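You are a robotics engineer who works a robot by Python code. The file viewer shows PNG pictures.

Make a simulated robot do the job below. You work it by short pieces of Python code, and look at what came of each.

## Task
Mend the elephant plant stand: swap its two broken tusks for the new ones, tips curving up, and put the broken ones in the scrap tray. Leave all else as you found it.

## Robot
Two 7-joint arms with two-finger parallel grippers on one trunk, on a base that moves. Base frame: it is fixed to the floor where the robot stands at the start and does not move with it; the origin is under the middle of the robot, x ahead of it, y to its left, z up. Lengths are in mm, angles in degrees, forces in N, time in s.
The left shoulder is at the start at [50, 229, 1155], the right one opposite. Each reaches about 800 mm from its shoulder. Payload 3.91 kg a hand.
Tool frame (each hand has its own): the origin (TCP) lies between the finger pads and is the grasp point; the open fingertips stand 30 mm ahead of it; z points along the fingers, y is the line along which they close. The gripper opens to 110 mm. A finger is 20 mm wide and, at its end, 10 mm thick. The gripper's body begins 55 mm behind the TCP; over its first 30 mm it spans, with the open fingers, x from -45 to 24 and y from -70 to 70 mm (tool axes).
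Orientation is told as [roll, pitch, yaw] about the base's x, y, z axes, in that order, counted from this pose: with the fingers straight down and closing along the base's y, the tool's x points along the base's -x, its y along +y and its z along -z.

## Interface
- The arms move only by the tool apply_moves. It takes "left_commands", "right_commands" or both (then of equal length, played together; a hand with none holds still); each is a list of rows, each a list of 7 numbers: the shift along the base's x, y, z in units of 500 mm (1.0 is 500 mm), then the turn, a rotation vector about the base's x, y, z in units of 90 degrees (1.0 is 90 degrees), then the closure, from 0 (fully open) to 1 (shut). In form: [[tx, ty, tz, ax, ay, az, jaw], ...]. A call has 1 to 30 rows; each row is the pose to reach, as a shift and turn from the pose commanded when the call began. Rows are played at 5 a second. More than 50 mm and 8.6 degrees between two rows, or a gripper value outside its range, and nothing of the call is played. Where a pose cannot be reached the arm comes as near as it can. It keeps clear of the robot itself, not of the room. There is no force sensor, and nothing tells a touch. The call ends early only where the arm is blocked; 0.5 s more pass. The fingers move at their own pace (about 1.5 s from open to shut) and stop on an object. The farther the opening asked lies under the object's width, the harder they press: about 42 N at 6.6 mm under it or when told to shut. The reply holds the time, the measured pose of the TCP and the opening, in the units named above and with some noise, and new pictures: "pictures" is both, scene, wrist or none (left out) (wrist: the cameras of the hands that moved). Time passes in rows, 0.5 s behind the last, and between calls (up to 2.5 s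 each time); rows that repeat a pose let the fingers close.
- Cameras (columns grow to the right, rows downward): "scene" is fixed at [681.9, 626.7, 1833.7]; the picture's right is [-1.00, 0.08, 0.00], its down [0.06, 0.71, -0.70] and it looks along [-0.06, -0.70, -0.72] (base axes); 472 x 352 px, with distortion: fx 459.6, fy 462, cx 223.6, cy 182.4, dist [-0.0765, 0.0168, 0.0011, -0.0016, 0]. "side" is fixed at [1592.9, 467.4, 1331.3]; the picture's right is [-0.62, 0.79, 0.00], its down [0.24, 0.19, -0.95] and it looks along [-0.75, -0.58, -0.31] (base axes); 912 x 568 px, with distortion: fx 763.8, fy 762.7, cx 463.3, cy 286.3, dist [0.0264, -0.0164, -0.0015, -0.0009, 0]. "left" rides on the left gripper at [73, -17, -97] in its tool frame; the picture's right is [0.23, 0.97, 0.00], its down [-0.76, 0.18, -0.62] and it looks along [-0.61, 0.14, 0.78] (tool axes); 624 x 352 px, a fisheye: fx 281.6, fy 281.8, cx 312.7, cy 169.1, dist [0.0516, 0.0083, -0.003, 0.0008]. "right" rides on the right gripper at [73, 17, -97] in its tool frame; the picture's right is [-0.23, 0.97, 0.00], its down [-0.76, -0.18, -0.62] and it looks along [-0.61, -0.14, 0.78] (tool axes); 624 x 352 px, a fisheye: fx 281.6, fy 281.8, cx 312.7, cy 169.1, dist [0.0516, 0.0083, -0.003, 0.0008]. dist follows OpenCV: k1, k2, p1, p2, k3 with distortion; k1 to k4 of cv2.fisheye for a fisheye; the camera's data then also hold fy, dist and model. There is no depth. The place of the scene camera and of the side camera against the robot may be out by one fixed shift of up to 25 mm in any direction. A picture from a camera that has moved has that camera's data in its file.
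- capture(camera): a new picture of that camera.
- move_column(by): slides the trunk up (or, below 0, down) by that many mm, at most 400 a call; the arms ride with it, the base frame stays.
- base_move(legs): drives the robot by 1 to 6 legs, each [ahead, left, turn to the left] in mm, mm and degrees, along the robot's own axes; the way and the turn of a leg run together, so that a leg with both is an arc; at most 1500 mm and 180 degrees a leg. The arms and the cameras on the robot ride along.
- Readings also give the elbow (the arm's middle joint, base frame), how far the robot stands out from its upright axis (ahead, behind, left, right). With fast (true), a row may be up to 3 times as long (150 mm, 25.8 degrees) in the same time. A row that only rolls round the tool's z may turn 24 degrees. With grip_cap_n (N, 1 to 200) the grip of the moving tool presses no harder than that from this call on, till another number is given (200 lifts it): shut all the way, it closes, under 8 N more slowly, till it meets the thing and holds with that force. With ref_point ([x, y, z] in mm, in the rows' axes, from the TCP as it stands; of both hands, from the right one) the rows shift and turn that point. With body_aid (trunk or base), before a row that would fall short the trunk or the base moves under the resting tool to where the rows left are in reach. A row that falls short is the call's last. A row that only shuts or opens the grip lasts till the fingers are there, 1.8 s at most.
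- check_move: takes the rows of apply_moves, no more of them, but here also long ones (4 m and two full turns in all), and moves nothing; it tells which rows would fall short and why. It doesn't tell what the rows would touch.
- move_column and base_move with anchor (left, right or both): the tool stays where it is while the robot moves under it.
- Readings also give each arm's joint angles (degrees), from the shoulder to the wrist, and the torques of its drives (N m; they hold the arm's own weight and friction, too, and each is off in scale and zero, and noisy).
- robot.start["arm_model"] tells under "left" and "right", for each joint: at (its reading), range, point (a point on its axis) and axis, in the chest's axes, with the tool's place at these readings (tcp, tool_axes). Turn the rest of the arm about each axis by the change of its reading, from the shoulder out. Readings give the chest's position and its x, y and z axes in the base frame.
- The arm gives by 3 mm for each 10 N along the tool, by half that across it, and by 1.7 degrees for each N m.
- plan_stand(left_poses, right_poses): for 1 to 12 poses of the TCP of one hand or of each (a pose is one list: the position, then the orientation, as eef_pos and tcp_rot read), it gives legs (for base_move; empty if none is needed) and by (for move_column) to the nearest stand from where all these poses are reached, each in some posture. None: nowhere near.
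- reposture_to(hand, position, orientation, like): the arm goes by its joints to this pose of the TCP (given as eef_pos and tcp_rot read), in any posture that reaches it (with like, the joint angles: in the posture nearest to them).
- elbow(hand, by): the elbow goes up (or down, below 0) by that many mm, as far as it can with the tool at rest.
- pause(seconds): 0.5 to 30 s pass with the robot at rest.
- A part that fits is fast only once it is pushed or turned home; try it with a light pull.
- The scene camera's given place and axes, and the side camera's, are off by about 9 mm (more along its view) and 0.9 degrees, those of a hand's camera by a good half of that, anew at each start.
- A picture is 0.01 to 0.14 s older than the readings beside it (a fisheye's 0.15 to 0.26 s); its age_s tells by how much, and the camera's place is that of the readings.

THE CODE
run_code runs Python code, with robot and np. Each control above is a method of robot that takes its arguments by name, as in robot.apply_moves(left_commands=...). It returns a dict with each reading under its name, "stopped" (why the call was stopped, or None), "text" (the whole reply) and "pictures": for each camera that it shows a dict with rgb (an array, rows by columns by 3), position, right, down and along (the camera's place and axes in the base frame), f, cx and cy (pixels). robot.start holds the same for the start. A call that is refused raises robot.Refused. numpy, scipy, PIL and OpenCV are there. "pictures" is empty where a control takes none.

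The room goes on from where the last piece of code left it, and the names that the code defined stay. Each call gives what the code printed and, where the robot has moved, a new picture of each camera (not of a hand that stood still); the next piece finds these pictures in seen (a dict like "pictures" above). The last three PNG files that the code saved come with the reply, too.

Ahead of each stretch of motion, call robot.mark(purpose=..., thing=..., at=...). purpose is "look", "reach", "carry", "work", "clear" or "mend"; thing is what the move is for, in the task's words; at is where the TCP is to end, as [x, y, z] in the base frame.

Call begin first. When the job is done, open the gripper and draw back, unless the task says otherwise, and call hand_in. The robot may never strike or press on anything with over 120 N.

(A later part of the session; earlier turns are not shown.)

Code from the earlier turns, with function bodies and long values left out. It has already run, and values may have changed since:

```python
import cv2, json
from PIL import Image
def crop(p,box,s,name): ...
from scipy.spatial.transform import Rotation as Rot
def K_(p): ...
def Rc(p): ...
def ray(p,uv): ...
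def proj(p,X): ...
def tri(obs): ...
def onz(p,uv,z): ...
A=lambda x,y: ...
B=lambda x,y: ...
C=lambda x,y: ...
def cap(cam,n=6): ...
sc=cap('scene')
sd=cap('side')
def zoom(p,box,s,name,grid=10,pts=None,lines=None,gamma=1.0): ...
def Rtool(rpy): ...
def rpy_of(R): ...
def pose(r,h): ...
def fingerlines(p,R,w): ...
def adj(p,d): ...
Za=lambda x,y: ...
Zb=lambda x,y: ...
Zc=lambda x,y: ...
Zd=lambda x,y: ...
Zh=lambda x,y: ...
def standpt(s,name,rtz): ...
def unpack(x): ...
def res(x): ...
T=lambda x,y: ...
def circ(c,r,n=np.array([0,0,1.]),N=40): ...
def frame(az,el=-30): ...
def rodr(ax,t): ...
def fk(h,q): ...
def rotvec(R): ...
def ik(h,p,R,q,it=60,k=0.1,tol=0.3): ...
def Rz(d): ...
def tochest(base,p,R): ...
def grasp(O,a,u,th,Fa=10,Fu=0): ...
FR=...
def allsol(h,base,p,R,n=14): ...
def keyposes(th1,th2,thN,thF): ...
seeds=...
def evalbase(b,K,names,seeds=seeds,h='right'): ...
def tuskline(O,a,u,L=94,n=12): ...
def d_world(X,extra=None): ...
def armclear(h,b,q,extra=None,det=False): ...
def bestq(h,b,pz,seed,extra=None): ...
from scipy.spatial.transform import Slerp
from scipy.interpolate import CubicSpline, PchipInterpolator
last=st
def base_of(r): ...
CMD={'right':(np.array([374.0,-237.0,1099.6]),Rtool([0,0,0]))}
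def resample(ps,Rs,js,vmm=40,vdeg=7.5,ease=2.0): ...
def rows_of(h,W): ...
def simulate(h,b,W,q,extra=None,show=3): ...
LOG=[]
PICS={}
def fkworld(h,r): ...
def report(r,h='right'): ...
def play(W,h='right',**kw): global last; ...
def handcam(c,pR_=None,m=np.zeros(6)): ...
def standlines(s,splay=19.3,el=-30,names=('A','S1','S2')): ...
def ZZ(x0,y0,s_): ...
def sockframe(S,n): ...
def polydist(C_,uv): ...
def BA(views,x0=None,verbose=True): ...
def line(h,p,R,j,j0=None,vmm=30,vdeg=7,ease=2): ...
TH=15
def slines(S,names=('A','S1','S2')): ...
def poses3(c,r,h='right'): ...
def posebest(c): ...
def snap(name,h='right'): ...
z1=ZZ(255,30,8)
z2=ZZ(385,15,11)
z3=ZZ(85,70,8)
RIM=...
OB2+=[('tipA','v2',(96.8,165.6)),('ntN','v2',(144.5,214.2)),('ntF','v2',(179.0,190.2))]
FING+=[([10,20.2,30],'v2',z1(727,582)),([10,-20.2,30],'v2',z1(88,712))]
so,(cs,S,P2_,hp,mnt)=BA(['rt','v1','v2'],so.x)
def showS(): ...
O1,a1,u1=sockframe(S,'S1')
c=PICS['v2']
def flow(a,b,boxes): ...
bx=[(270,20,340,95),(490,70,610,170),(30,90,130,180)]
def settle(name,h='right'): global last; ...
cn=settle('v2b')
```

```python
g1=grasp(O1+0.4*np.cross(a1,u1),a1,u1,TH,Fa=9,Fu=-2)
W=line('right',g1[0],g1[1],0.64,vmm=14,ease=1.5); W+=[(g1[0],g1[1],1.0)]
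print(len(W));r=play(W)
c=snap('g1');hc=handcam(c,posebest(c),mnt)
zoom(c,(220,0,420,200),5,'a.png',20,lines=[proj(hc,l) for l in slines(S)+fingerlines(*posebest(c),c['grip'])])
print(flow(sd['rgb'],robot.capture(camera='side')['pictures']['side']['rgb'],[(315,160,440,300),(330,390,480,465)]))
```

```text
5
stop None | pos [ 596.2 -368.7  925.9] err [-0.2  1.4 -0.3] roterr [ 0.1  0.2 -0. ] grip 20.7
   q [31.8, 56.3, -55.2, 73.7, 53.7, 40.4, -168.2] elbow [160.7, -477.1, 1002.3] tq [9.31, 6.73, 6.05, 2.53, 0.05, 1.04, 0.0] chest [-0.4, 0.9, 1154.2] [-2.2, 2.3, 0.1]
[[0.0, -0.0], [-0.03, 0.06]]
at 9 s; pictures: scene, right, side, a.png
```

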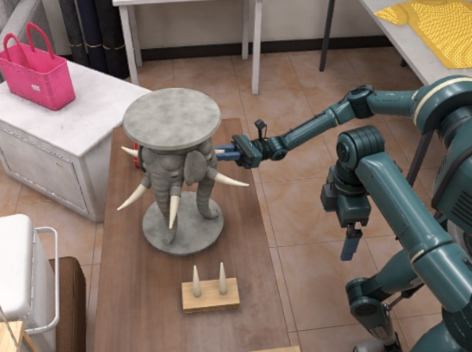

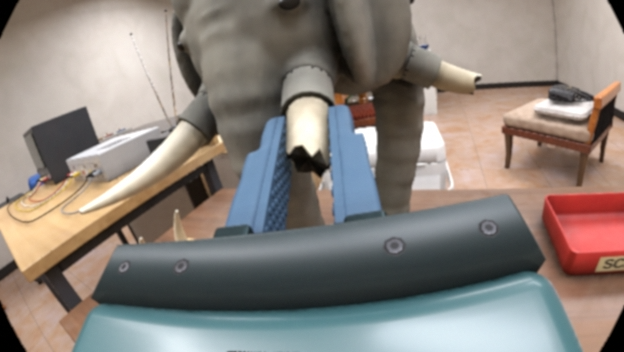

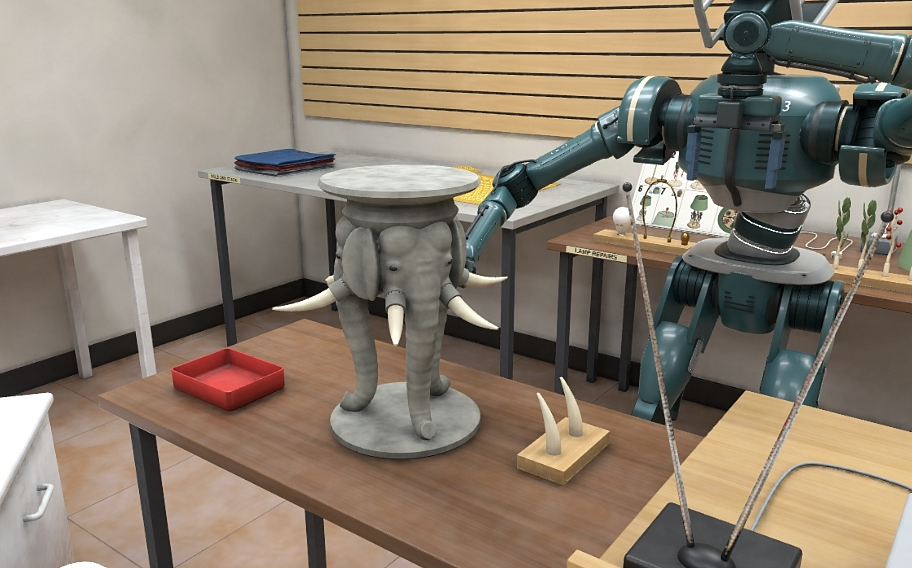

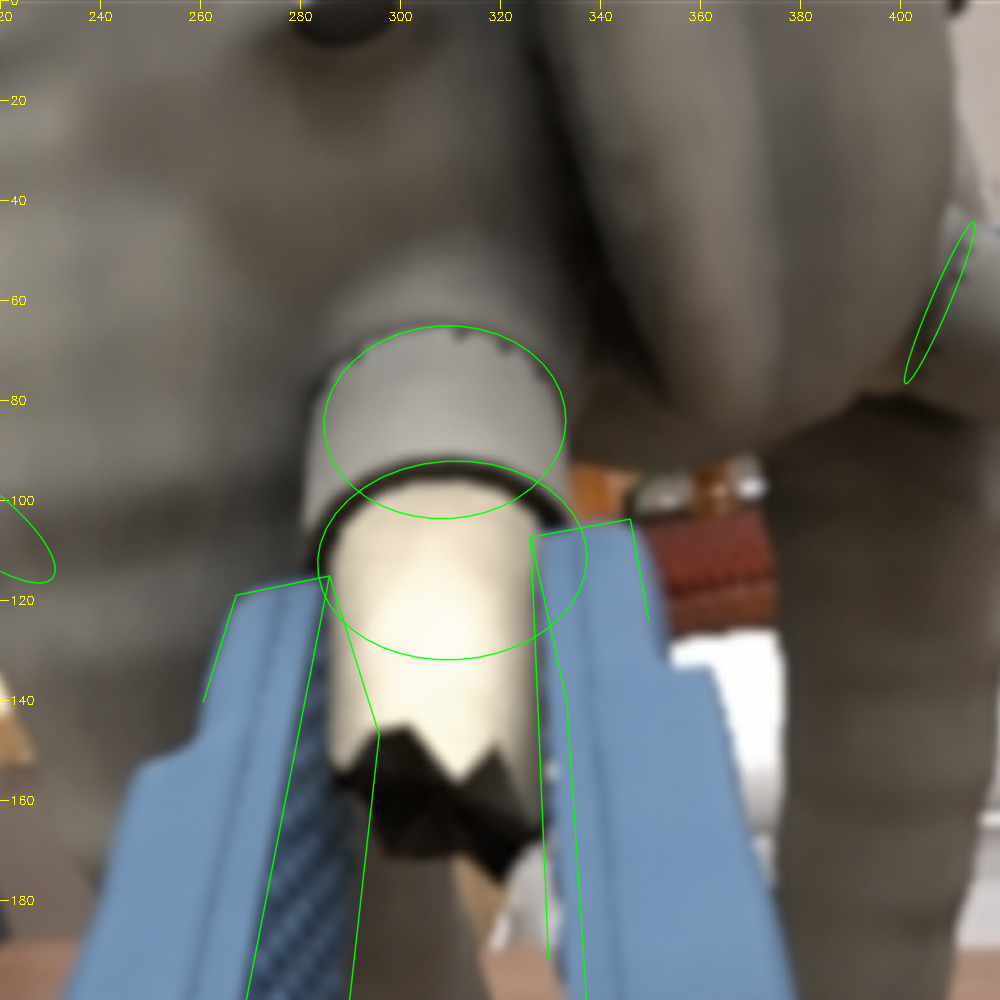

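```python
def standshift():
    return flow(sd['rgb'],robot.capture(camera='side')['pictures']['side']['rgb'],[(315,160,440,300),(330,390,480,465)]),flow(sc['rgb'],robot.capture(camera='scene')['pictures']['scene']['rgb'],[(115,85,205,180),(140,200,225,260)])
gp=g1[0]+[0,0.6,0]
robot.mark(purpose='work',thing='near broken tusk',at=[float(v) for v in gp+55*a1])
r=play([(gp+d*a1,g1[1],1.0) for d in (2,4.5,7,9)])
print(standshift())
c=snap('g1a');hc=handcam(c,posebest(c),mnt)
zoom(c,(220,0,420,200),5,'a.png',20,lines=[proj(hc,l) for l in slines(S)])
```

```text
stop None | pos [ 589.  -372.4  921.8] err [-0.2 -0.1  0.2] roterr [ 0.2  0.3 -0.1] grip 20.4
   q [30.1, 57.0, -54.6, 74.6, 54.2, 41.2, -168.9] elbow [154.1, -479.8, 1000.0] tq [9.47, 7.49, 5.0, 2.76, -0.24, 1.19, 0.06] chest [-0.3, 0.8, 1154.2] [-2.2, 2.3, 0.1]
([[0.0, -0.0], [-0.01, 0.05]], [[0.01, -0.0], [-0.04, 0.04]])
at 10 s; pictures: scene, right, side, a.png
```

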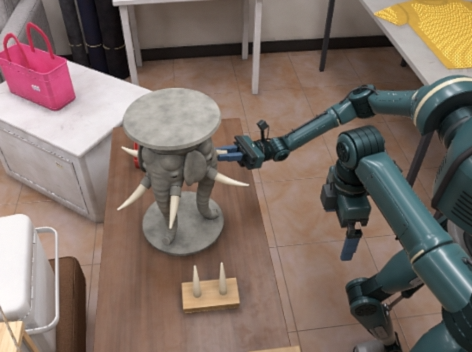

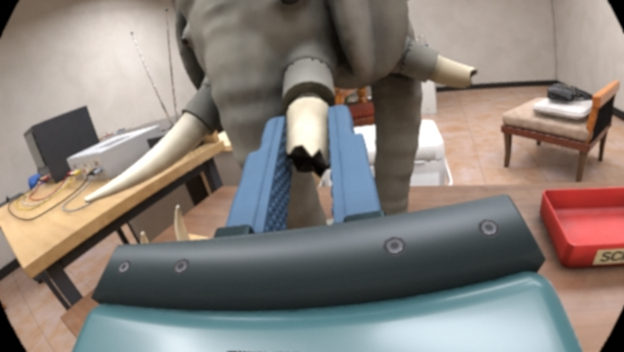

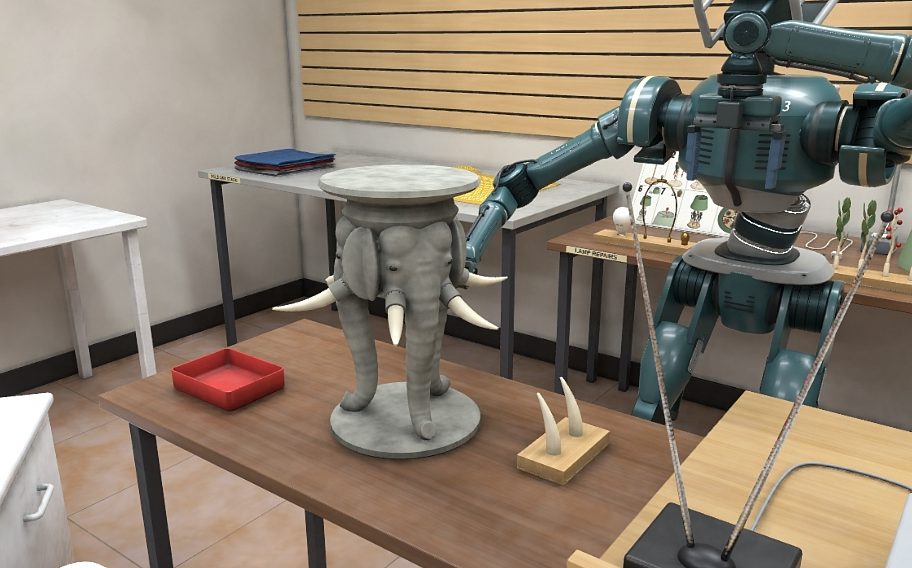

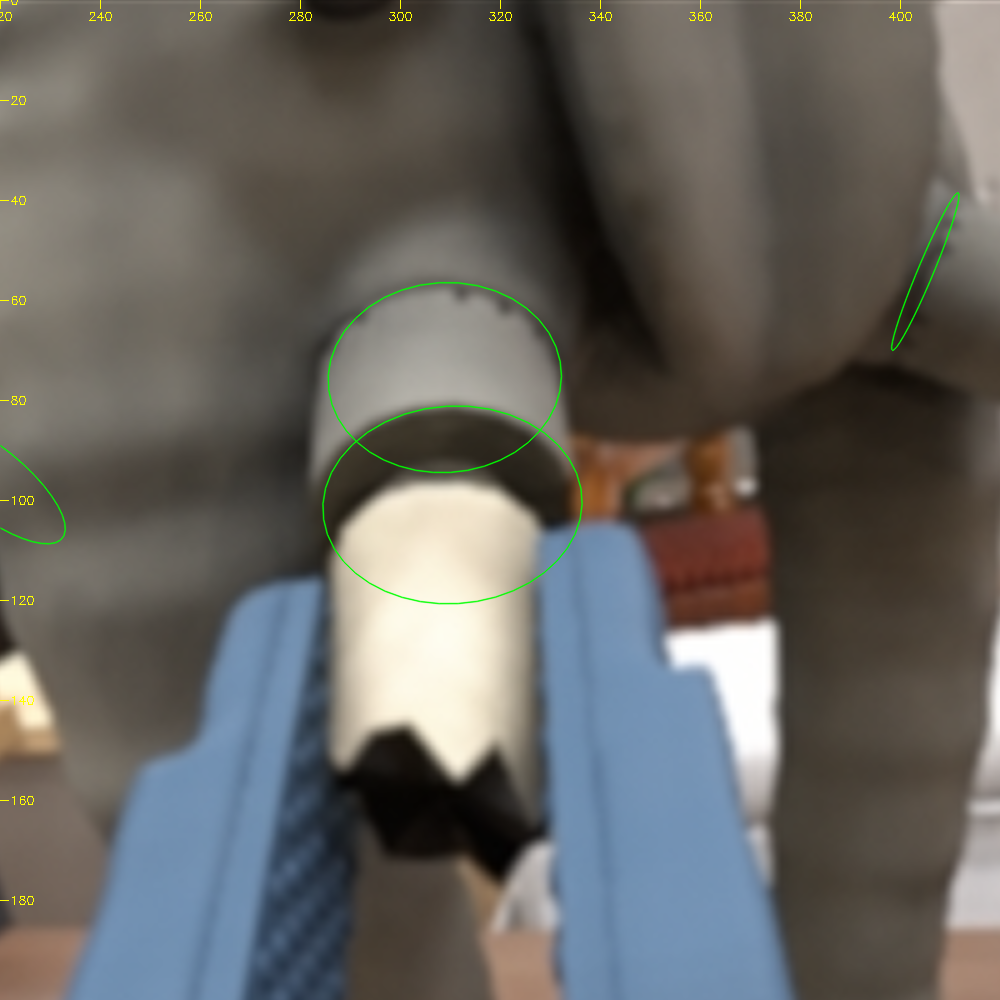

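```python
r=play([(gp+d*a1,g1[1],1.0) for d in (13,19,27,36,44,50,53,54)])
print(standshift())
c=snap('g1b');hc=handcam(c,posebest(c),mnt)
zoom(c,(260,15,360,125),9,'a.png',10,gamma=.6)
zoom(c,(220,0,420,200),5,'b.png',20,lines=[proj(hc,l) for l in slines(S)])
zoom(cap('scene',4),(195,125,275,185),12,'c.png',10)
```

```text
stop None | pos [ 552.2 -387.   897.4] err [-1.1 -0.8 -0.9] roterr [ 0.2  0.2 -0.1] grip 20.4
   q [23.7, 59.9, -53.8, 76.1, 54.7, 46.7, -169.5] elbow [128.5, -490.5, 1005.0] tq [8.27, 8.56, 5.58, 2.06, 0.12, 1.12, 0.03] chest [-0.4, 1.0, 1154.2] [-2.2, 2.3, 0.1]
([[-0.0, -0.0], [-0.03, 0.03]], [[0.02, 0.02], [-0.05, -0.03]])
at 12 s; pictures: scene, right, side, a.png, b.png, c.png
```

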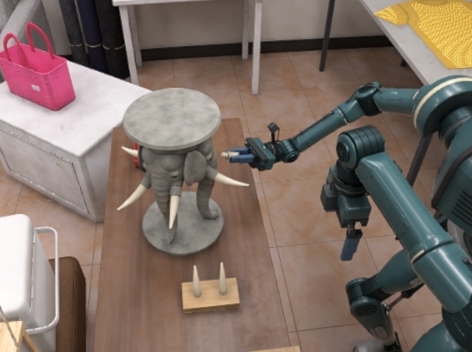

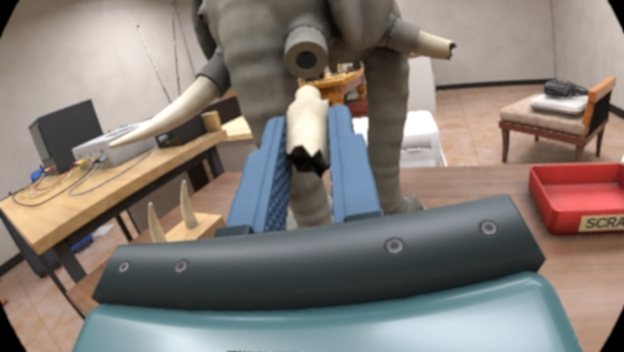

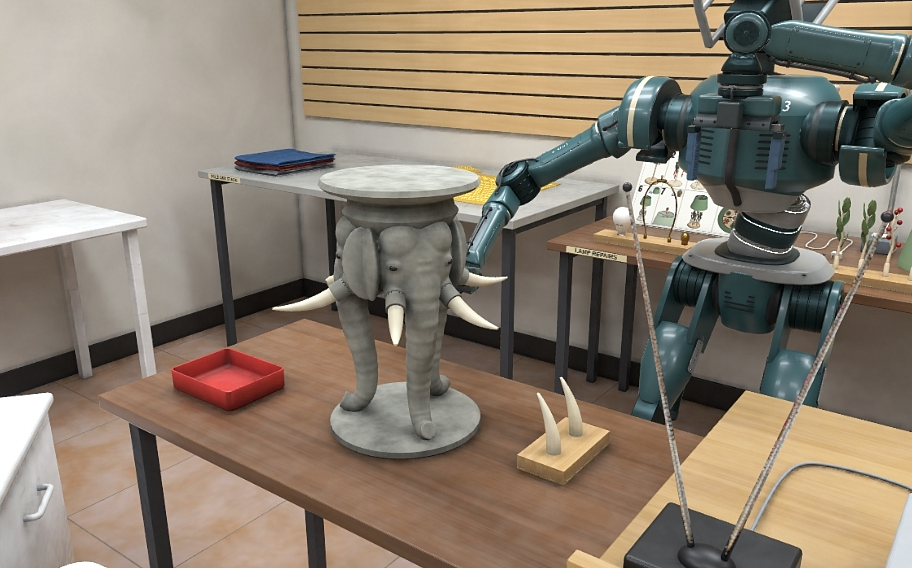

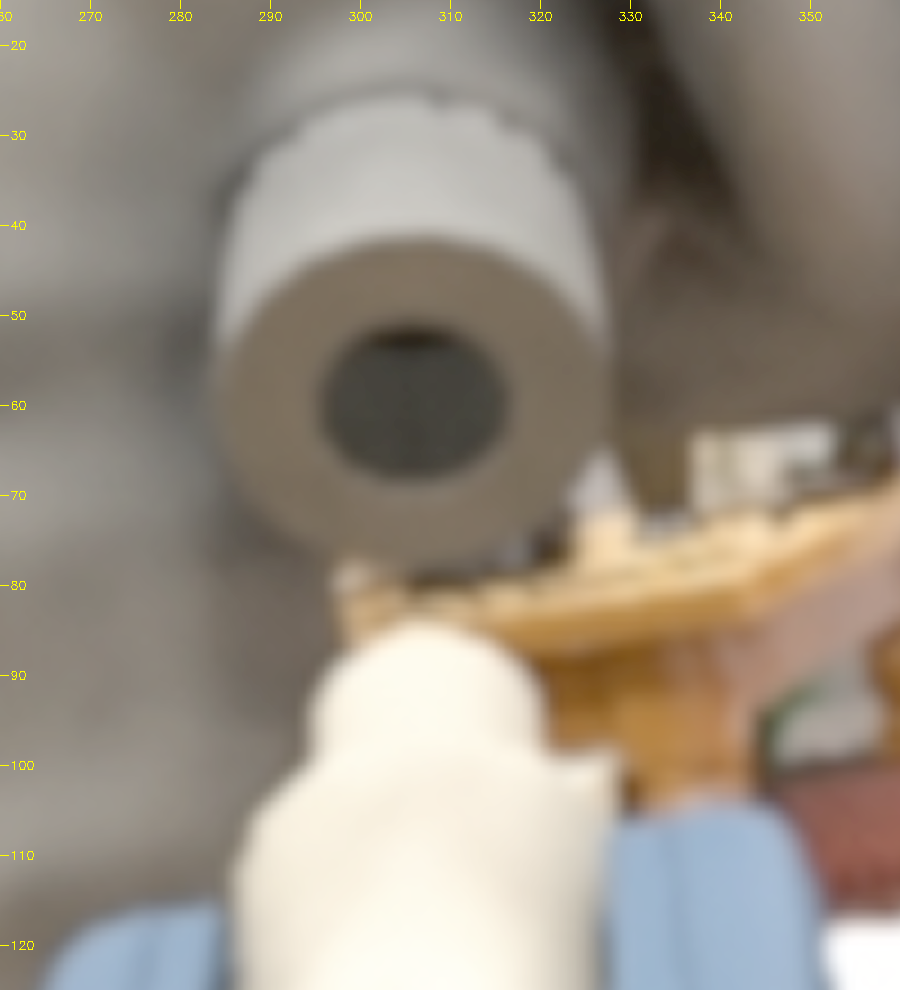

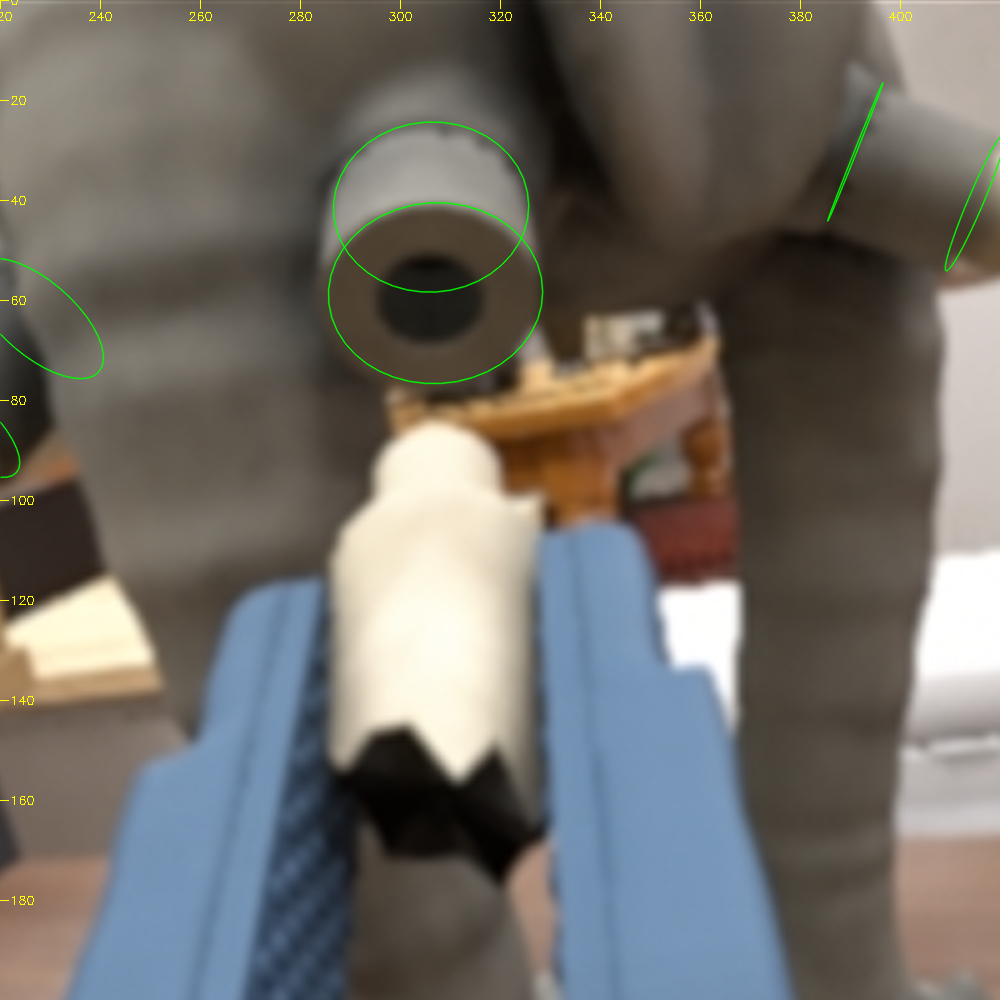

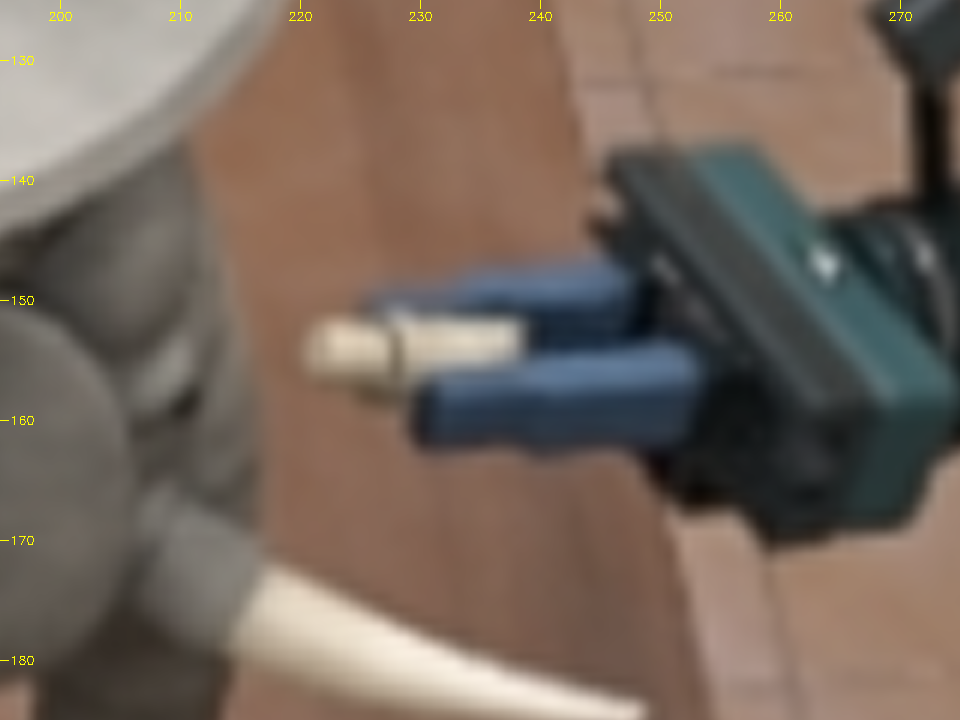

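```python
zg=ZZ(260,15,9)
RIM+=[('S1',0,'g1b',[zg(410,237),zg(300,262),zg(235,330),zg(213,405),zg(250,510),zg(330,562),zg(520,265),zg(585,330),zg(608,410),zg(565,510),zg(470,567)]),('S1',1,'g1b',[zg(395,94),zg(300,124),zg(245,175),zg(500,120),zg(555,170)])]
OB2+=[('sockS1','g1b',zg(413,402))]
zg=ZZ(220,0,5)
RIM+=[('S1',0,'g1',[zg(445,460),zg(365,483),zg(320,525),zg(520,482),zg(565,520)]),('S1',1,'g1',[zg(440,324),zg(360,352),zg(520,350)]),
      ('S1',0,'g1a',[zg(445,406),zg(365,430),zg(322,475),zg(520,430),zg(563,475)]),('S1',1,'g1a',[zg(440,283),zg(365,310),zg(520,310)])]
c=PICS['g1'];zoom(c,(65,190,115,225),10,'a.png',10)
zoom(PICS['g1b'],(95,120,235,250),7,'b.png',10)
s=np.array([S['cx'],S['cy'],S['psi'],S['r'],S['t'],S['z']])
SPH=[]
for n in 'ABCD':
    O,a,u=sockframe(S,n);c_,r_=tuskline(O,a,u);SPH+=[np.r_[ci,ri] for ci,ri in zip(c_,r_)]
SPH=np.array(SPH)
FR['S1']=sockframe(S,'S1');FR['S2']=sockframe(S,'S2')
K=keyposes(15,15,15,10);K['S2v']=(K['S2'][0]+75*FR['S2'][1]+[0,0,25],K['S2'][1]);seeds['S2v']=seeds['S2']
K['tray']=grasp(np.array([815,-660,735.]),*frame(-130,35)[:2],15)
Rr=[]
for hd in (0,10,20):
  for x in (130,160,190,220):
    for y in (-300,-360,-420,-480):
      for z in (1055,1105,1155):
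        b=(x,y,hd,z)
        E={n:bestq('right',b,K[n],seeds[n.rstrip('p')]) for n in ['S2','S2p','S2v','tray']}
        Rr.append((min(v[0] for v in E.values()),b,[round(v[0]) for v in E.values()],np.round(E['S2p'][1])))
for r in sorted(Rr,key=lambda r:-r[0])[:8]+[r for r in sorted(Rr,key=lambda r:-r[0]) if r[1][3]==1155][:8]+[r for r in sorted(Rr,key=lambda r:-r[0]) if r[1][1]==-360][:8]: print(round(r[0]),*r[1:])
```

```text
42 (220, -480, 10, 1055) [51, 43, 42, 49] [  49.   36.  -56.   66.  -13.   72. -103.]
41 (220, -480, 20, 1055) [56, 47, 46, 41] [  39.   51.  -49.   78.   -7.   68. -107.]
41 (190, -480, 20, 1055) [51, 42, 41, 48] [  44.   47.  -51.   69.   -8.   73. -105.]
41 (220, -480, 20, 1105) [51, 42, 41, 47] [  36.   46.  -49.   70.  -10.   73. -111.]
38 (220, -420, 20, 1055) [49, 40, 38, 46] [  36.   58.  -48.   77.   -3.   75. -108.]
37 (220, -480, 10, 1105) [46, 37, 37, 54] [  47.   31.  -57.   57.  -14.   78. -108.]
36 (190, -480, 20, 1105) [46, 37, 36, 54] [  42.   42.  -51.   60.  -10.   78. -110.]
36 (190, -480, 10, 1055) [46, 37, 36, 57] [  54.   31.  -58.   55.  -13.   78. -103.]
35 (220, -480, 20, 1155) [45, 36, 35, 53] [  35.   41.  -49.   60.  -12.   79. -115.]
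30 (220, -480, 10, 1155) [40, 30, 30, 61] [  46.   26.  -58.   45.  -15.   85. -113.]
30 (190, -480, 20, 1155) [40, 30, 30, 61] [  41.   36.  -52.   48.  -12.   85. -115.]
28 (220, -420, 20, 1155) [39, 29, 28, 58] [  33.   46.  -49.   58.   -9.   86. -115.]
23 (220, -420, 10, 1155) [35, 24, 23, 65] [  45.   31.  -58.   44.  -13.   91. -113.]
23 (190, -420, 20, 1155) [35, 23, 23, 65] [  40.   42.  -52.   46.   -9.   92. -115.]
22 (160, -480, 20, 1155) [34, 22, 22, 69] [  49.   30.  -56.   30.  -11.   93. -115.]
20 (190, -480, 10, 1155) [33, 20, 21, 69] [  53.   17.  -61.   24.  -14.   95. -115.]
30 (220, -360, 20, 1055) [41, 31, 30, 53] [  34.   63.  -47.   73.   -0.   84. -108.]
27 (220, -360, 10, 1055) [39, 29, 27, 59] [  48.   47.  -55.   63.   -8.   86. -103.]
25 (190, -360, 20, 1055) [37, 27, 25, 60] [  40.   58.  -50.   63.   -3.   88. -106.]
25 (220, -360, 20, 1105) [37, 27, 25, 58] [  32.   57.  -47.   65.   -4.   88. -112.]
22 (220, -360, 10, 1105) [34, 23, 22, 65] [  46.   42.  -56.   53.  -10.   92. -108.]
21 (190, -360, 10, 1055) [34, 23, 21, 67] [  53.   41.  -57.   50.   -9.   92. -102.]
21 (220, -360, 0, 1055) [33, 23, 21, 66] [  58.   30.  -62.   47.  -11.   92. -101.]
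21 (190, -360, 20, 1105) [33, 22, 21, 66] [  39.   52.  -50.   54.   -5.   93. -110.]
at 12 s; pictures: a.png, b.png
```

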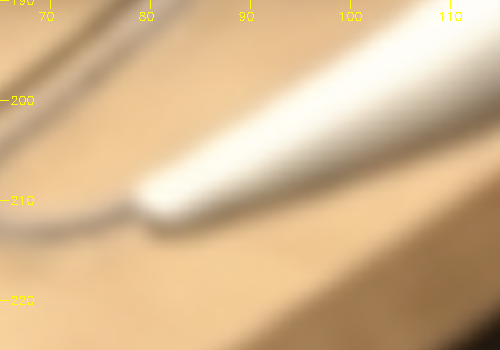

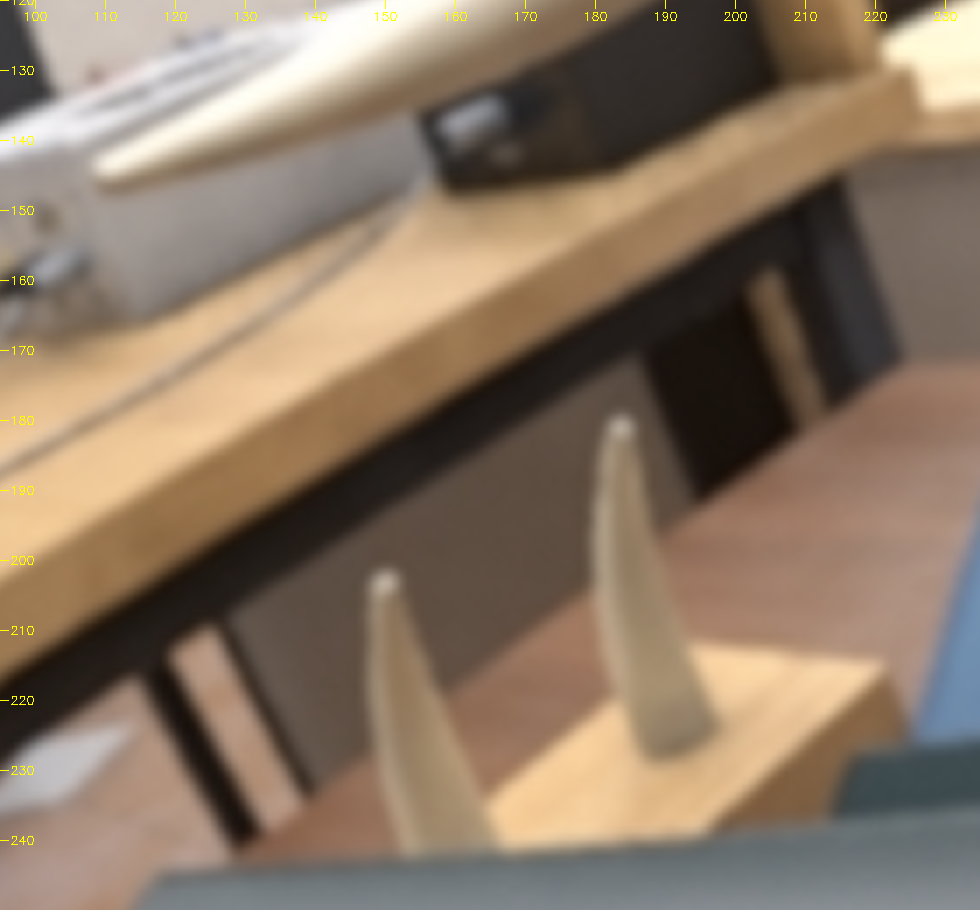

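```python
zb=ZZ(95,120,7)
OB2+=[('tipA','g1',(80.5,210.8)),('tipA','g1b',zb(103,172)),('ntN','g1b',zb(385,583)),('ntF','g1b',zb(621,428)),('nbF','g1b',zb(678,735)),('b1','g1b',zb(884,661))]
OB2=[o for o in OB2 if o[1]!='v1'];RIM=[o for o in RIM if o[2]!='v1'];FING=[o for o in FING if o[1]!='v1']
VIEWS=['rt','v2','g1','g1a','g1b']
so,(cs,S,P2_,hp,mnt)=BA(VIEWS,so.x[:66],verbose=False);showS()
SD=cs['sd'];SC=cs['sc']
for z in (735,740):
    print([onz(SD,T(*q),z) for q in [(130,297),(465,168),(803,285),(470,433)]])
tr=np.array([onz(SD,T(*q),738) for q in [(130,297),(465,168),(803,285),(470,433),(130,297)]])
trl=np.concatenate([np.linspace(tr[i],tr[i+1],8) for i in range(4)])
zoom(PICS['g1b'],(480,130,624,260),7,'a.png',10,lines=[proj(cs['g1b'],trl)])
print('table z',[ (z,proj(SD,np.r_[P2_['b4'][:2],z])[0]) for z in (698,700,702)],Zd(503,957))
def headR(hd,pitch):
    a,u,w=frame(hd+180,-pitch); z=-a; x=u; return np.c_[x,np.cross(z,x),z]
B2=(200,-470,20,1105)
for hd in (35,55,75):
    R=headR(hd,-55);print(hd,rpy_of(R),bestq('right',B2,(np.array([815,-700,755.]),R),[40,50,-55,70,50,-40,-150])[:2],bestq('right',B2,(np.array([815,-700,755.]),R),seeds['tray'])[:2])
```

```text
38.44483658606489 {'cx': 727.6, 'cy': -308.1, 'psi': 181.7, 'r': 100.5, 't': 46.1, 'z': 940.7, 'splay': 19.5, 'el': -30.1, 'rc': 14.6, 'Lc': 25.3, 'ta': 88.0, 'tu': 31.9} mount [-0.6  2.9  0.8  1.  -0.2 -0.4]
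sockS1 [ 628.6 -357.2  940.7]
sockS2 [ 741.2 -417.8  940.7]
nbN [624.7 -40.  724. ]
nbF [694.6 -38.  724.2]
ntN [625.1 -71.2 812. ]
ntF [694.8 -69.3 812. ]
[[ 0.2  0.2  0.1  0.  -0.1  0. ]
 [-1.   0.  -0.2 -0.  -0.1  0. ]
 [ 0.  -0.1 -0.1 -0.   0.   0. ]
 [ 0.  -0.2  0.1 -0.  -0.   0. ]
 [ 0.  -0.   0.3  0.  -0.   0. ]]
[array([ 889.4, -738.7,  735. ]), array([ 763.9, -745. ,  735. ]), array([ 757.2, -583.8,  735. ]), array([ 883.7, -576.9,  735. ])]
[array([ 895.4, -728.2,  740. ]), array([ 771. , -734.5,  740. ]), array([ 764.3, -574.7,  740. ]), array([ 889.7, -567.9,  740. ])]
table z [(698, array([562.9, 487.1])), (700, array([562.9, 485.9])), (702, array([563. , 484.7]))] (562.875, 484.625)
35 [   0.   35. -145.] (np.float64(0.0), array([  57.6,   74.5,  -86.4,   91.3,   75.1,  -27.8, -172. ])) (np.float64(52.67063205359561), array([  47.6,   74. ,  -74. ,   91.3, -106.2,   30.6,    6.1]))
55 [   0.   35. -125.] (np.float64(-160.84097997362647), array([  24.7,   66.6,  -38.7,   82.7,   91.3,  -46.3, -172. ])) (np.float64(61.391188219940844), array([ 45.3,  72. , -68.6,  82.6, -77. ,  37.1, -39.9]))
75 [   0.   35. -105.] (np.float64(-258.2759850580407), array([  24.5,   56.6,  -24.5,   71.4,   91.9,  -67.2, -172. ])) (np.float64(62.457896071464305), array([ 46.7,  67.1, -65.5,  71.2, -65. ,  52.5, -70.1]))
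at 12 s; pictures: a.png
```

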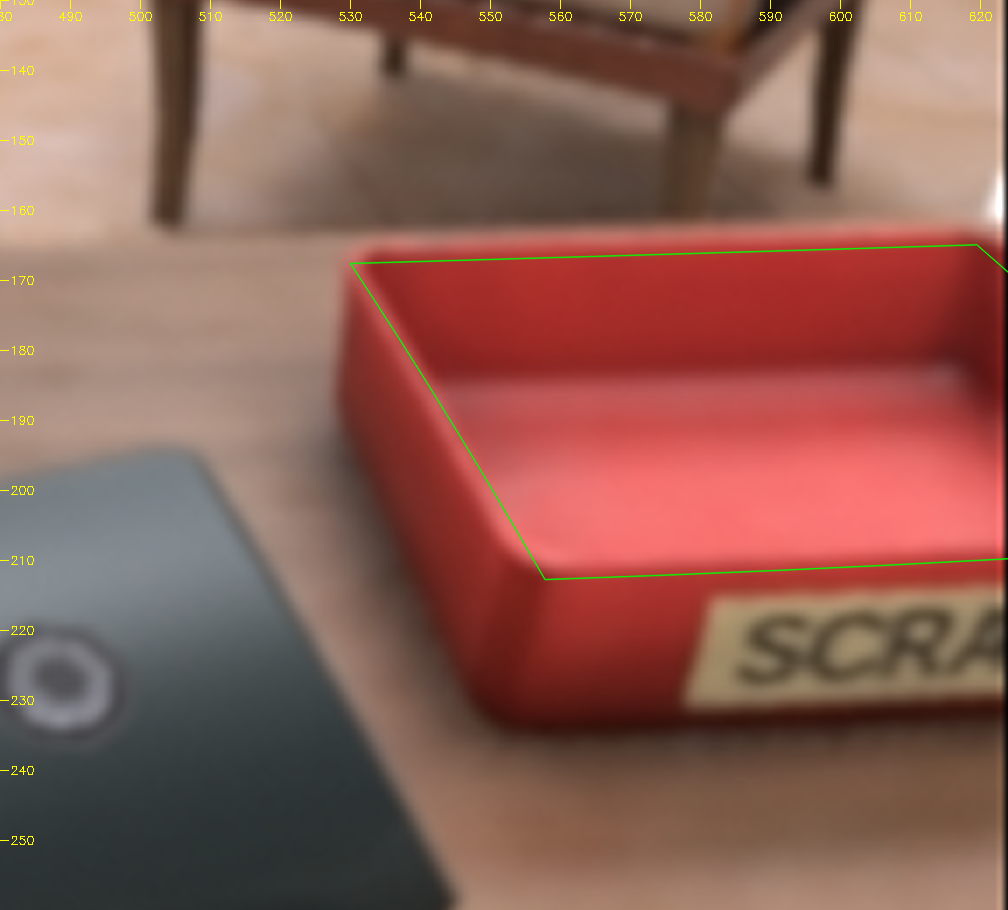

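```python
B2=(220,-480,20,1154.2)
def carried(bfrom,bto,p,R):
    pc,Rc_=tochest(bfrom,p,R);Q=Rz(bto[2]);return Q@pc+[bto[0],bto[1],bto[3]],Q@Rc_
def spline(P_,R_,J_,vmm=40,vdeg=7.5,ease=2,n=60):
    P_=np.array(P_,float);d=np.maximum(np.linalg.norm(np.diff(P_,axis=0),axis=1)/vmm,[np.degrees(np.linalg.norm(rotvec(R_[i+1]@R_[i].T)))/vdeg for i in range(len(R_)-1)])
    t=np.r_[0,np.cumsum(np.maximum(d,.3))];tt=np.linspace(0,t[-1],n)
    pp=PchipInterpolator(t,P_)(tt);rr=Slerp(t,Rot.from_matrix(np.array(R_)))(tt).as_matrix()
    return resample(pp,list(rr),np.interp(tt,t,J_),vmm,vdeg,ease)
Rt1=headR(85,-55)
pl,Rl=carried(B2,(0,0,0,1154.2),np.array([828,-705,850.]),Rt1);print(pl)
p0,R0c=CMD['right']
W=spline([p0,(p0+pl)/2+[-12,-5,5],pl],[R0c,headR(52,-12),Rl],[1,1,1])
q,wr=simulate('right',(0,0,0,1154.2),W,np.array(last['right_joint angles']),show=2)
CMD['left']=(np.array([407.7,86.0,1135.1]),Rtool([0,0,0.1]))
n=len(W);tt=(1-np.cos(np.pi*np.arange(1,n+1)/n))/2
WL=[(CMD['left'][0]+t*(np.array([300,280,1030.])-CMD['left'][0]),CMD['left'][1],0.0) for t in tt]
simulate('left',(0,0,0,1154.2),WL,np.array(last['left_joint angles']),show=5)
print(robot.check_move(right_commands=rows_of('right',W),left_commands=rows_of('left',WL))['text'])
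for t in np.linspace(0,1,6):
    th=np.radians(20*t);v=Rz(-10)[:2,:2]@[220,-480]/np.sinc(10/180);xy=Rz(10*t)[:2,:2]@v*t*np.sinc(10*t/180)
    print(xy,{k:round(x) for k,x in armclear('right',(xy[0],xy[1],20*t,1154),q,np.array([[749,-455,922,12.]])).items()})
print(v)
```

```text
[ 494.4 -419.4  850. ]
0 [ 550.2 -387.7  897.4] [  22.   60.  -51.   76.   49.   45. -165.] 0.0 7 {'stand': 135, 'tusks': 130, 'table': 130, 'tray': 278, 'self': 139}
2 [ 535.7 -395.   892.5] [  23.   65.  -51.   76.   33.   44. -148.] 0.0 24 {'stand': 156, 'tusks': 156, 'table': 138, 'tray': 279, 'self': 145}
4 [ 521.1 -402.5  885.8] [  30.   69.  -57.   72.   14.   48. -130.] 0.0 42 {'stand': 164, 'tusks': 182, 'table': 145, 'tray': 278, 'self': 149}
6 [ 510.9 -408.4  878.2] [  38.   70.  -64.   67.   -5.   55. -114.] 0.0 58 {'stand': 159, 'tusks': 200, 'table': 149, 'tray': 274, 'self': 149}
8 [ 503.3 -413.   869.8] [  46.   72.  -69.   70.  -22.   53. -102.] 0.0 62 {'stand': 153, 'tusks': 204, 'table': 158, 'tray': 278, 'self': 151}
10 [ 497.3 -416.8  860.4] [ 54.  72. -74.  72. -42.  55. -88.] 0.0 60 {'stand': 136, 'tusks': 195, 'table': 166, 'tray': 279, 'self': 152}
12 [ 494.6 -419.1  851.8] [ 60.  70. -77.  73. -57.  59. -79.] 0.0 56 {'stand': 115, 'tusks': 170, 'table': 171, 'tray': 277, 'self': 151}
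13 [ 494.4 -419.4  850. ] [ 60.  70. -77.  73. -60.  60. -77.] 0.0 55 {'stand': 110, 'tusks': 165, 'table': 172, 'tray': 276, 'self': 150}
0 [ 406.3   88.4 1133.8] [ 115.   30.  -90.  101.  -66.   98. -107.] 0.0 17 {'stand': 330, 'tusks': 387, 'table': 489, 'tray': 817, 'self': 104}
5 [ 365.8  161.4 1094.2] [ 118.   46.  -96.  118.  -67.   93. -108.] 0.0 22 {'stand': 405, 'tusks': 429, 'table': 455, 'tray': 868, 'self': 127}
10 [ 311.7  258.8 1041.5] [ 113.   71.  -97.  134.  -74.   95. -117.] 0.0 10 {'stand': 513, 'tusks': 505, 'table': 423, 'tray': 946, 'self': 139}
13 [ 300.  280. 1030.] [ 109.   77.  -95.  136.  -77.   97. -120.] 0.0 8 {'stand': 537, 'tusks': 524, 'table': 420, 'tray': 964, 'self': 146}
every row is in reach
[ 0. -0.] {'stand': 110, 'tusks': 165, 'table': 172, 'tray': 276, 'self': 150}
[  30.4 -101.7] {'stand': 105, 'tusks': 144, 'table': 172, 'tray': 215, 'self': 150}
[  67.7 -201. ] {'stand': 124, 'tusks': 127, 'table': 172, 'tray': 171, 'self': 150}
[ 112.  -297.5] {'stand': 164, 'tusks': 135, 'table': 172, 'tray': 146, 'self': 150}
[ 162.8 -390.6] {'stand': 217, 'tusks': 178, 'table': 172, 'tray': 133, 'self': 150}
[ 220. -480.] {'stand': 278, 'tusks': 240, 'table': 172, 'tray': 134, 'self': 150}
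[ 134.  -513.5]
at 12 s; pictures: scene, side
```

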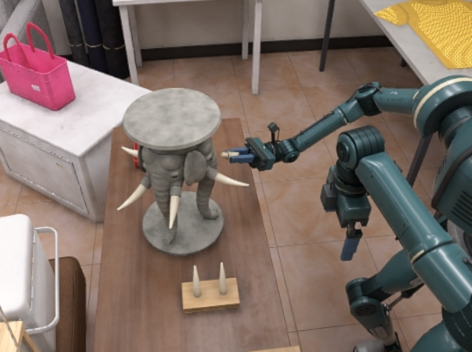

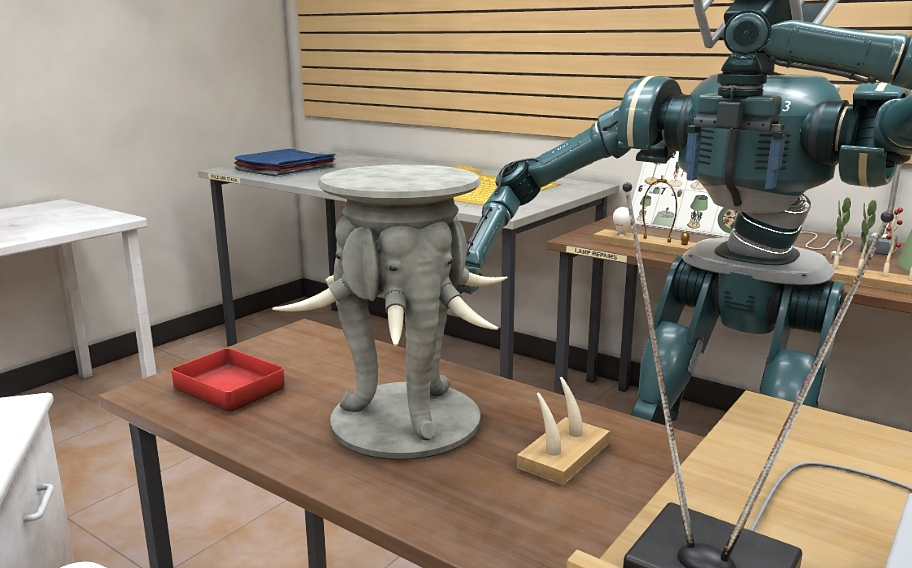

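```python
robot.mark(purpose='carry',thing='near broken tusk to the scrap tray',at=[828,-705,757])
last=robot.apply_moves(right_commands=rows_of('right',W),left_commands=rows_of('left',WL));LOG.append(last)
CMD['right']=W[-1][:2];CMD['left']=WL[-1][:2];report(last);report(last,'left')
def drive(legs):
    global last
    r0=last;last=robot.base_move(legs=legs);LOG.append(last)
    for h in ('right','left'):
        pa,Ra=pose(r0,h);pb,Rb=pose(last,h);dh=last['robot x, y, heading'][2]-r0['robot x, y, heading'][2]
        CMD[h]=(pb+Rz(dh)@(CMD[h][0]-pa),Rz(dh)@CMD[h][1])
    print(last['text'])
if not last['stopped'] and np.linalg.norm(pose(last,'right')[0]-CMD['right'][0])<5:
    drive([[134,-513,20]]);report(last)
```

```text
stop None | pos [ 494.7 -418.5  850.8] err [0.3 0.9 0.8] roterr [-0.  -0.1 -0.1] grip 20.4
   q [75.6, 69.9, -98.5, 73.2, -50.7, 55.5, -80.3] elbow [168.6, -511.2, 1118.2] tq [9.57, 2.73, 5.79, -0.32, 0.64, -0.08, -0.01] chest [-0.4, 1.0, 1154.3] [-2.2, 2.3, 0.1]
stop None | pos [ 298.8  280.5 1028.8] err [-1.2  0.5 -1.2] roterr [0.1 0.  0.1] grip 109.8
   q [106.9, 77.5, -92.3, 136.7, -77.2, 97.0, -120.1] elbow [129.6, 529.2, 1177.0] tq [5.81, -2.08, 3.98, -2.61, -0.05, -0.04, -0.06] chest [-0.4, 1.0, 1154.3] [-2.2, 2.3, 0.1]
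time_s: 20.7
left_eef_pos: [410.0, -119.5, 1030.2]
left_tcp_rot: [0.0, 0.0, 19.6]
left_grip_width: 109.8
left_joint angles: [106.8, 77.5, -92.3, 136.6, -77.2, 97.0, -120.1]
left_joint torques: [6.09, -1.49, 4.05, -2.81, -0.1, -0.11, -0.13]
left_elbow: [172.5, 57.1, 1179.3]
right_eef_pos: [828.7, -713.2, 850.0]
right_tcp_rot: [0.1, 35.0, -95.6]
right_grip_width: 20.4
right_joint angles: [75.5, 69.9, -98.5, 73.2, -50.5, 55.5, -80.4]
right_joint torques: [10.4, 2.81, 5.8, -0.24, 0.43, -0.17, 0.06]
right_elbow: [553.6, -911.1, 1117.6]
trunk travel left (down, up): [-374.0, 129.0]
robot x, y, heading: [220.5, -482.6, 19.7]
stands out: [540.0, 295.0, 589.0, 576.0]
chest position: [221.3, -483.5, 1153.3]
chest axes: [[0.9427, 0.3335, 0.0001], [-0.3335, 0.9427, -0.0003], [-0.0002, 0.0002, 1.0]]
stop None | pos [ 828.7 -713.2  850. ] err [0.  0.9 0.8] roterr [-0.  -0.1 -0.3] grip 20.4
   q [75.5, 69.9, -98.5, 73.2, -50.5, 55.5, -80.4] elbow [553.6, -911.1, 1117.6] tq [10.4, 2.81, 5.8, -0.24, 0.43, -0.17, 0.06] chest [221.3, -483.5, 1153.3] [220.5, -482.6, 19.7]
at 21 s; pictures: scene, right, left, side
```

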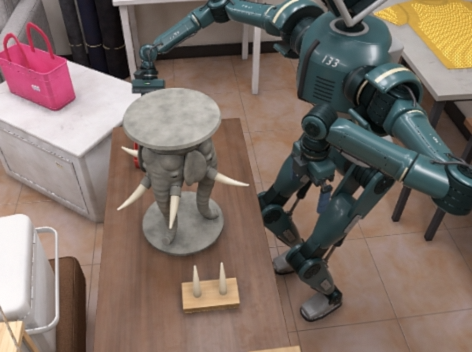

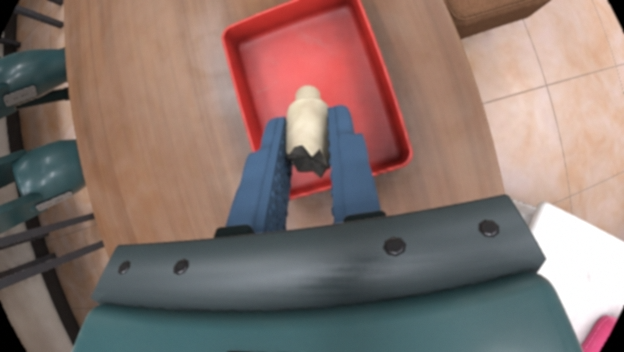

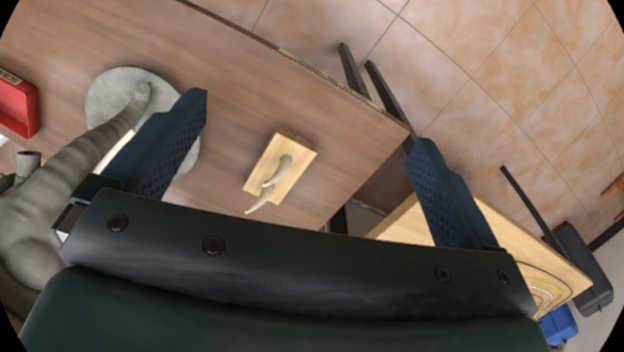

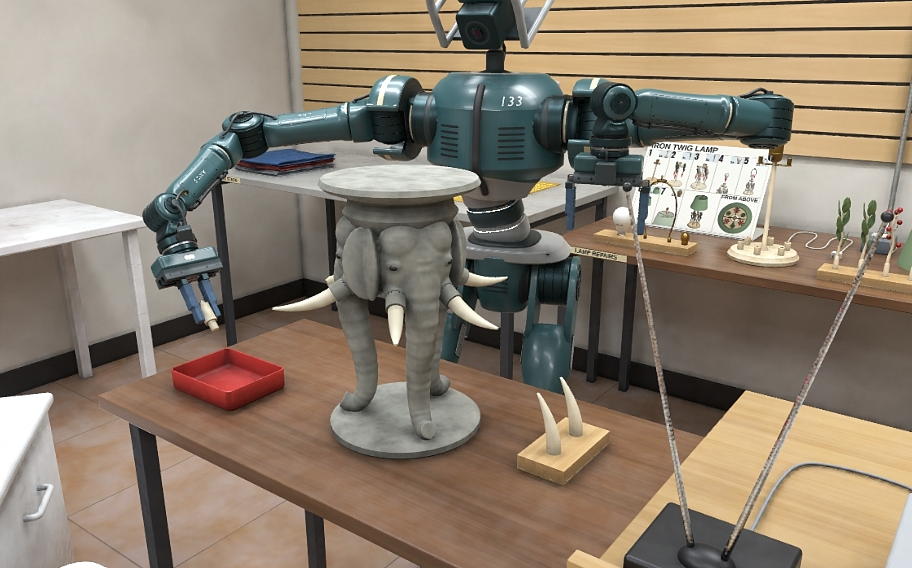

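```python
c=snap('t1');hc=handcam(c,posebest(c),mnt)
for p,R in poses3(c,c['r']): print(p-c['cmd'][0],np.round(np.degrees(rotvec(R@c['cmd'][1].T)),2).tolist())
print([onz(hc,q,740) for q in [(223,33),(411,157),(271,201)]])
# stub frame in tool coordinates, from the seated grip
pg,Rg=hp['g1'];O1,a1,u1=sockframe(S,'S1');stubO=Rg.T@(O1-pg);stubA=Rg.T@a1;print('stub shoulder in tool',stubO,stubA*100)
p,R=posebest(c);Os=p+R@stubO;As=R@stubA
cs_=cap('side',6)
L=[circ(Os,11.5,As),circ(Os-20*As,7,As)]
im1=zoom(cs_,(180,285,235,345),14,None,10);im2=zoom(cs_,(180,285,235,345),14,None,10,lines=[proj(SD,l) for l in L+fingerlines(p,R,20.4)])
Image.fromarray(np.hstack([im1,im2])).save('a.png')
zoom(c,(270,70,350,130),12,'b.png',10,lines=[proj(hc,l) for l in L])
zoom(c,(270,70,350,130),12,'c.png',10)
```

```text
[0.  0.9 0.8] [-0.01, -0.08, -0.26]
[-0.6  0.9  1.6] [0.12, -0.15, -0.08]
[-1.8  1.4 -0.2] [0.07, -0.02, -0.09]
[array([ 765.3, -578.1,  740. ]), array([ 893.3, -731.9,  740. ]), array([ 770., -738.,  740.])]
stub shoulder in tool [ 4.3 -0.  37.2] [-24.4   0.3 -97. ]
at 21 s; pictures: a.png, b.png, c.png
```

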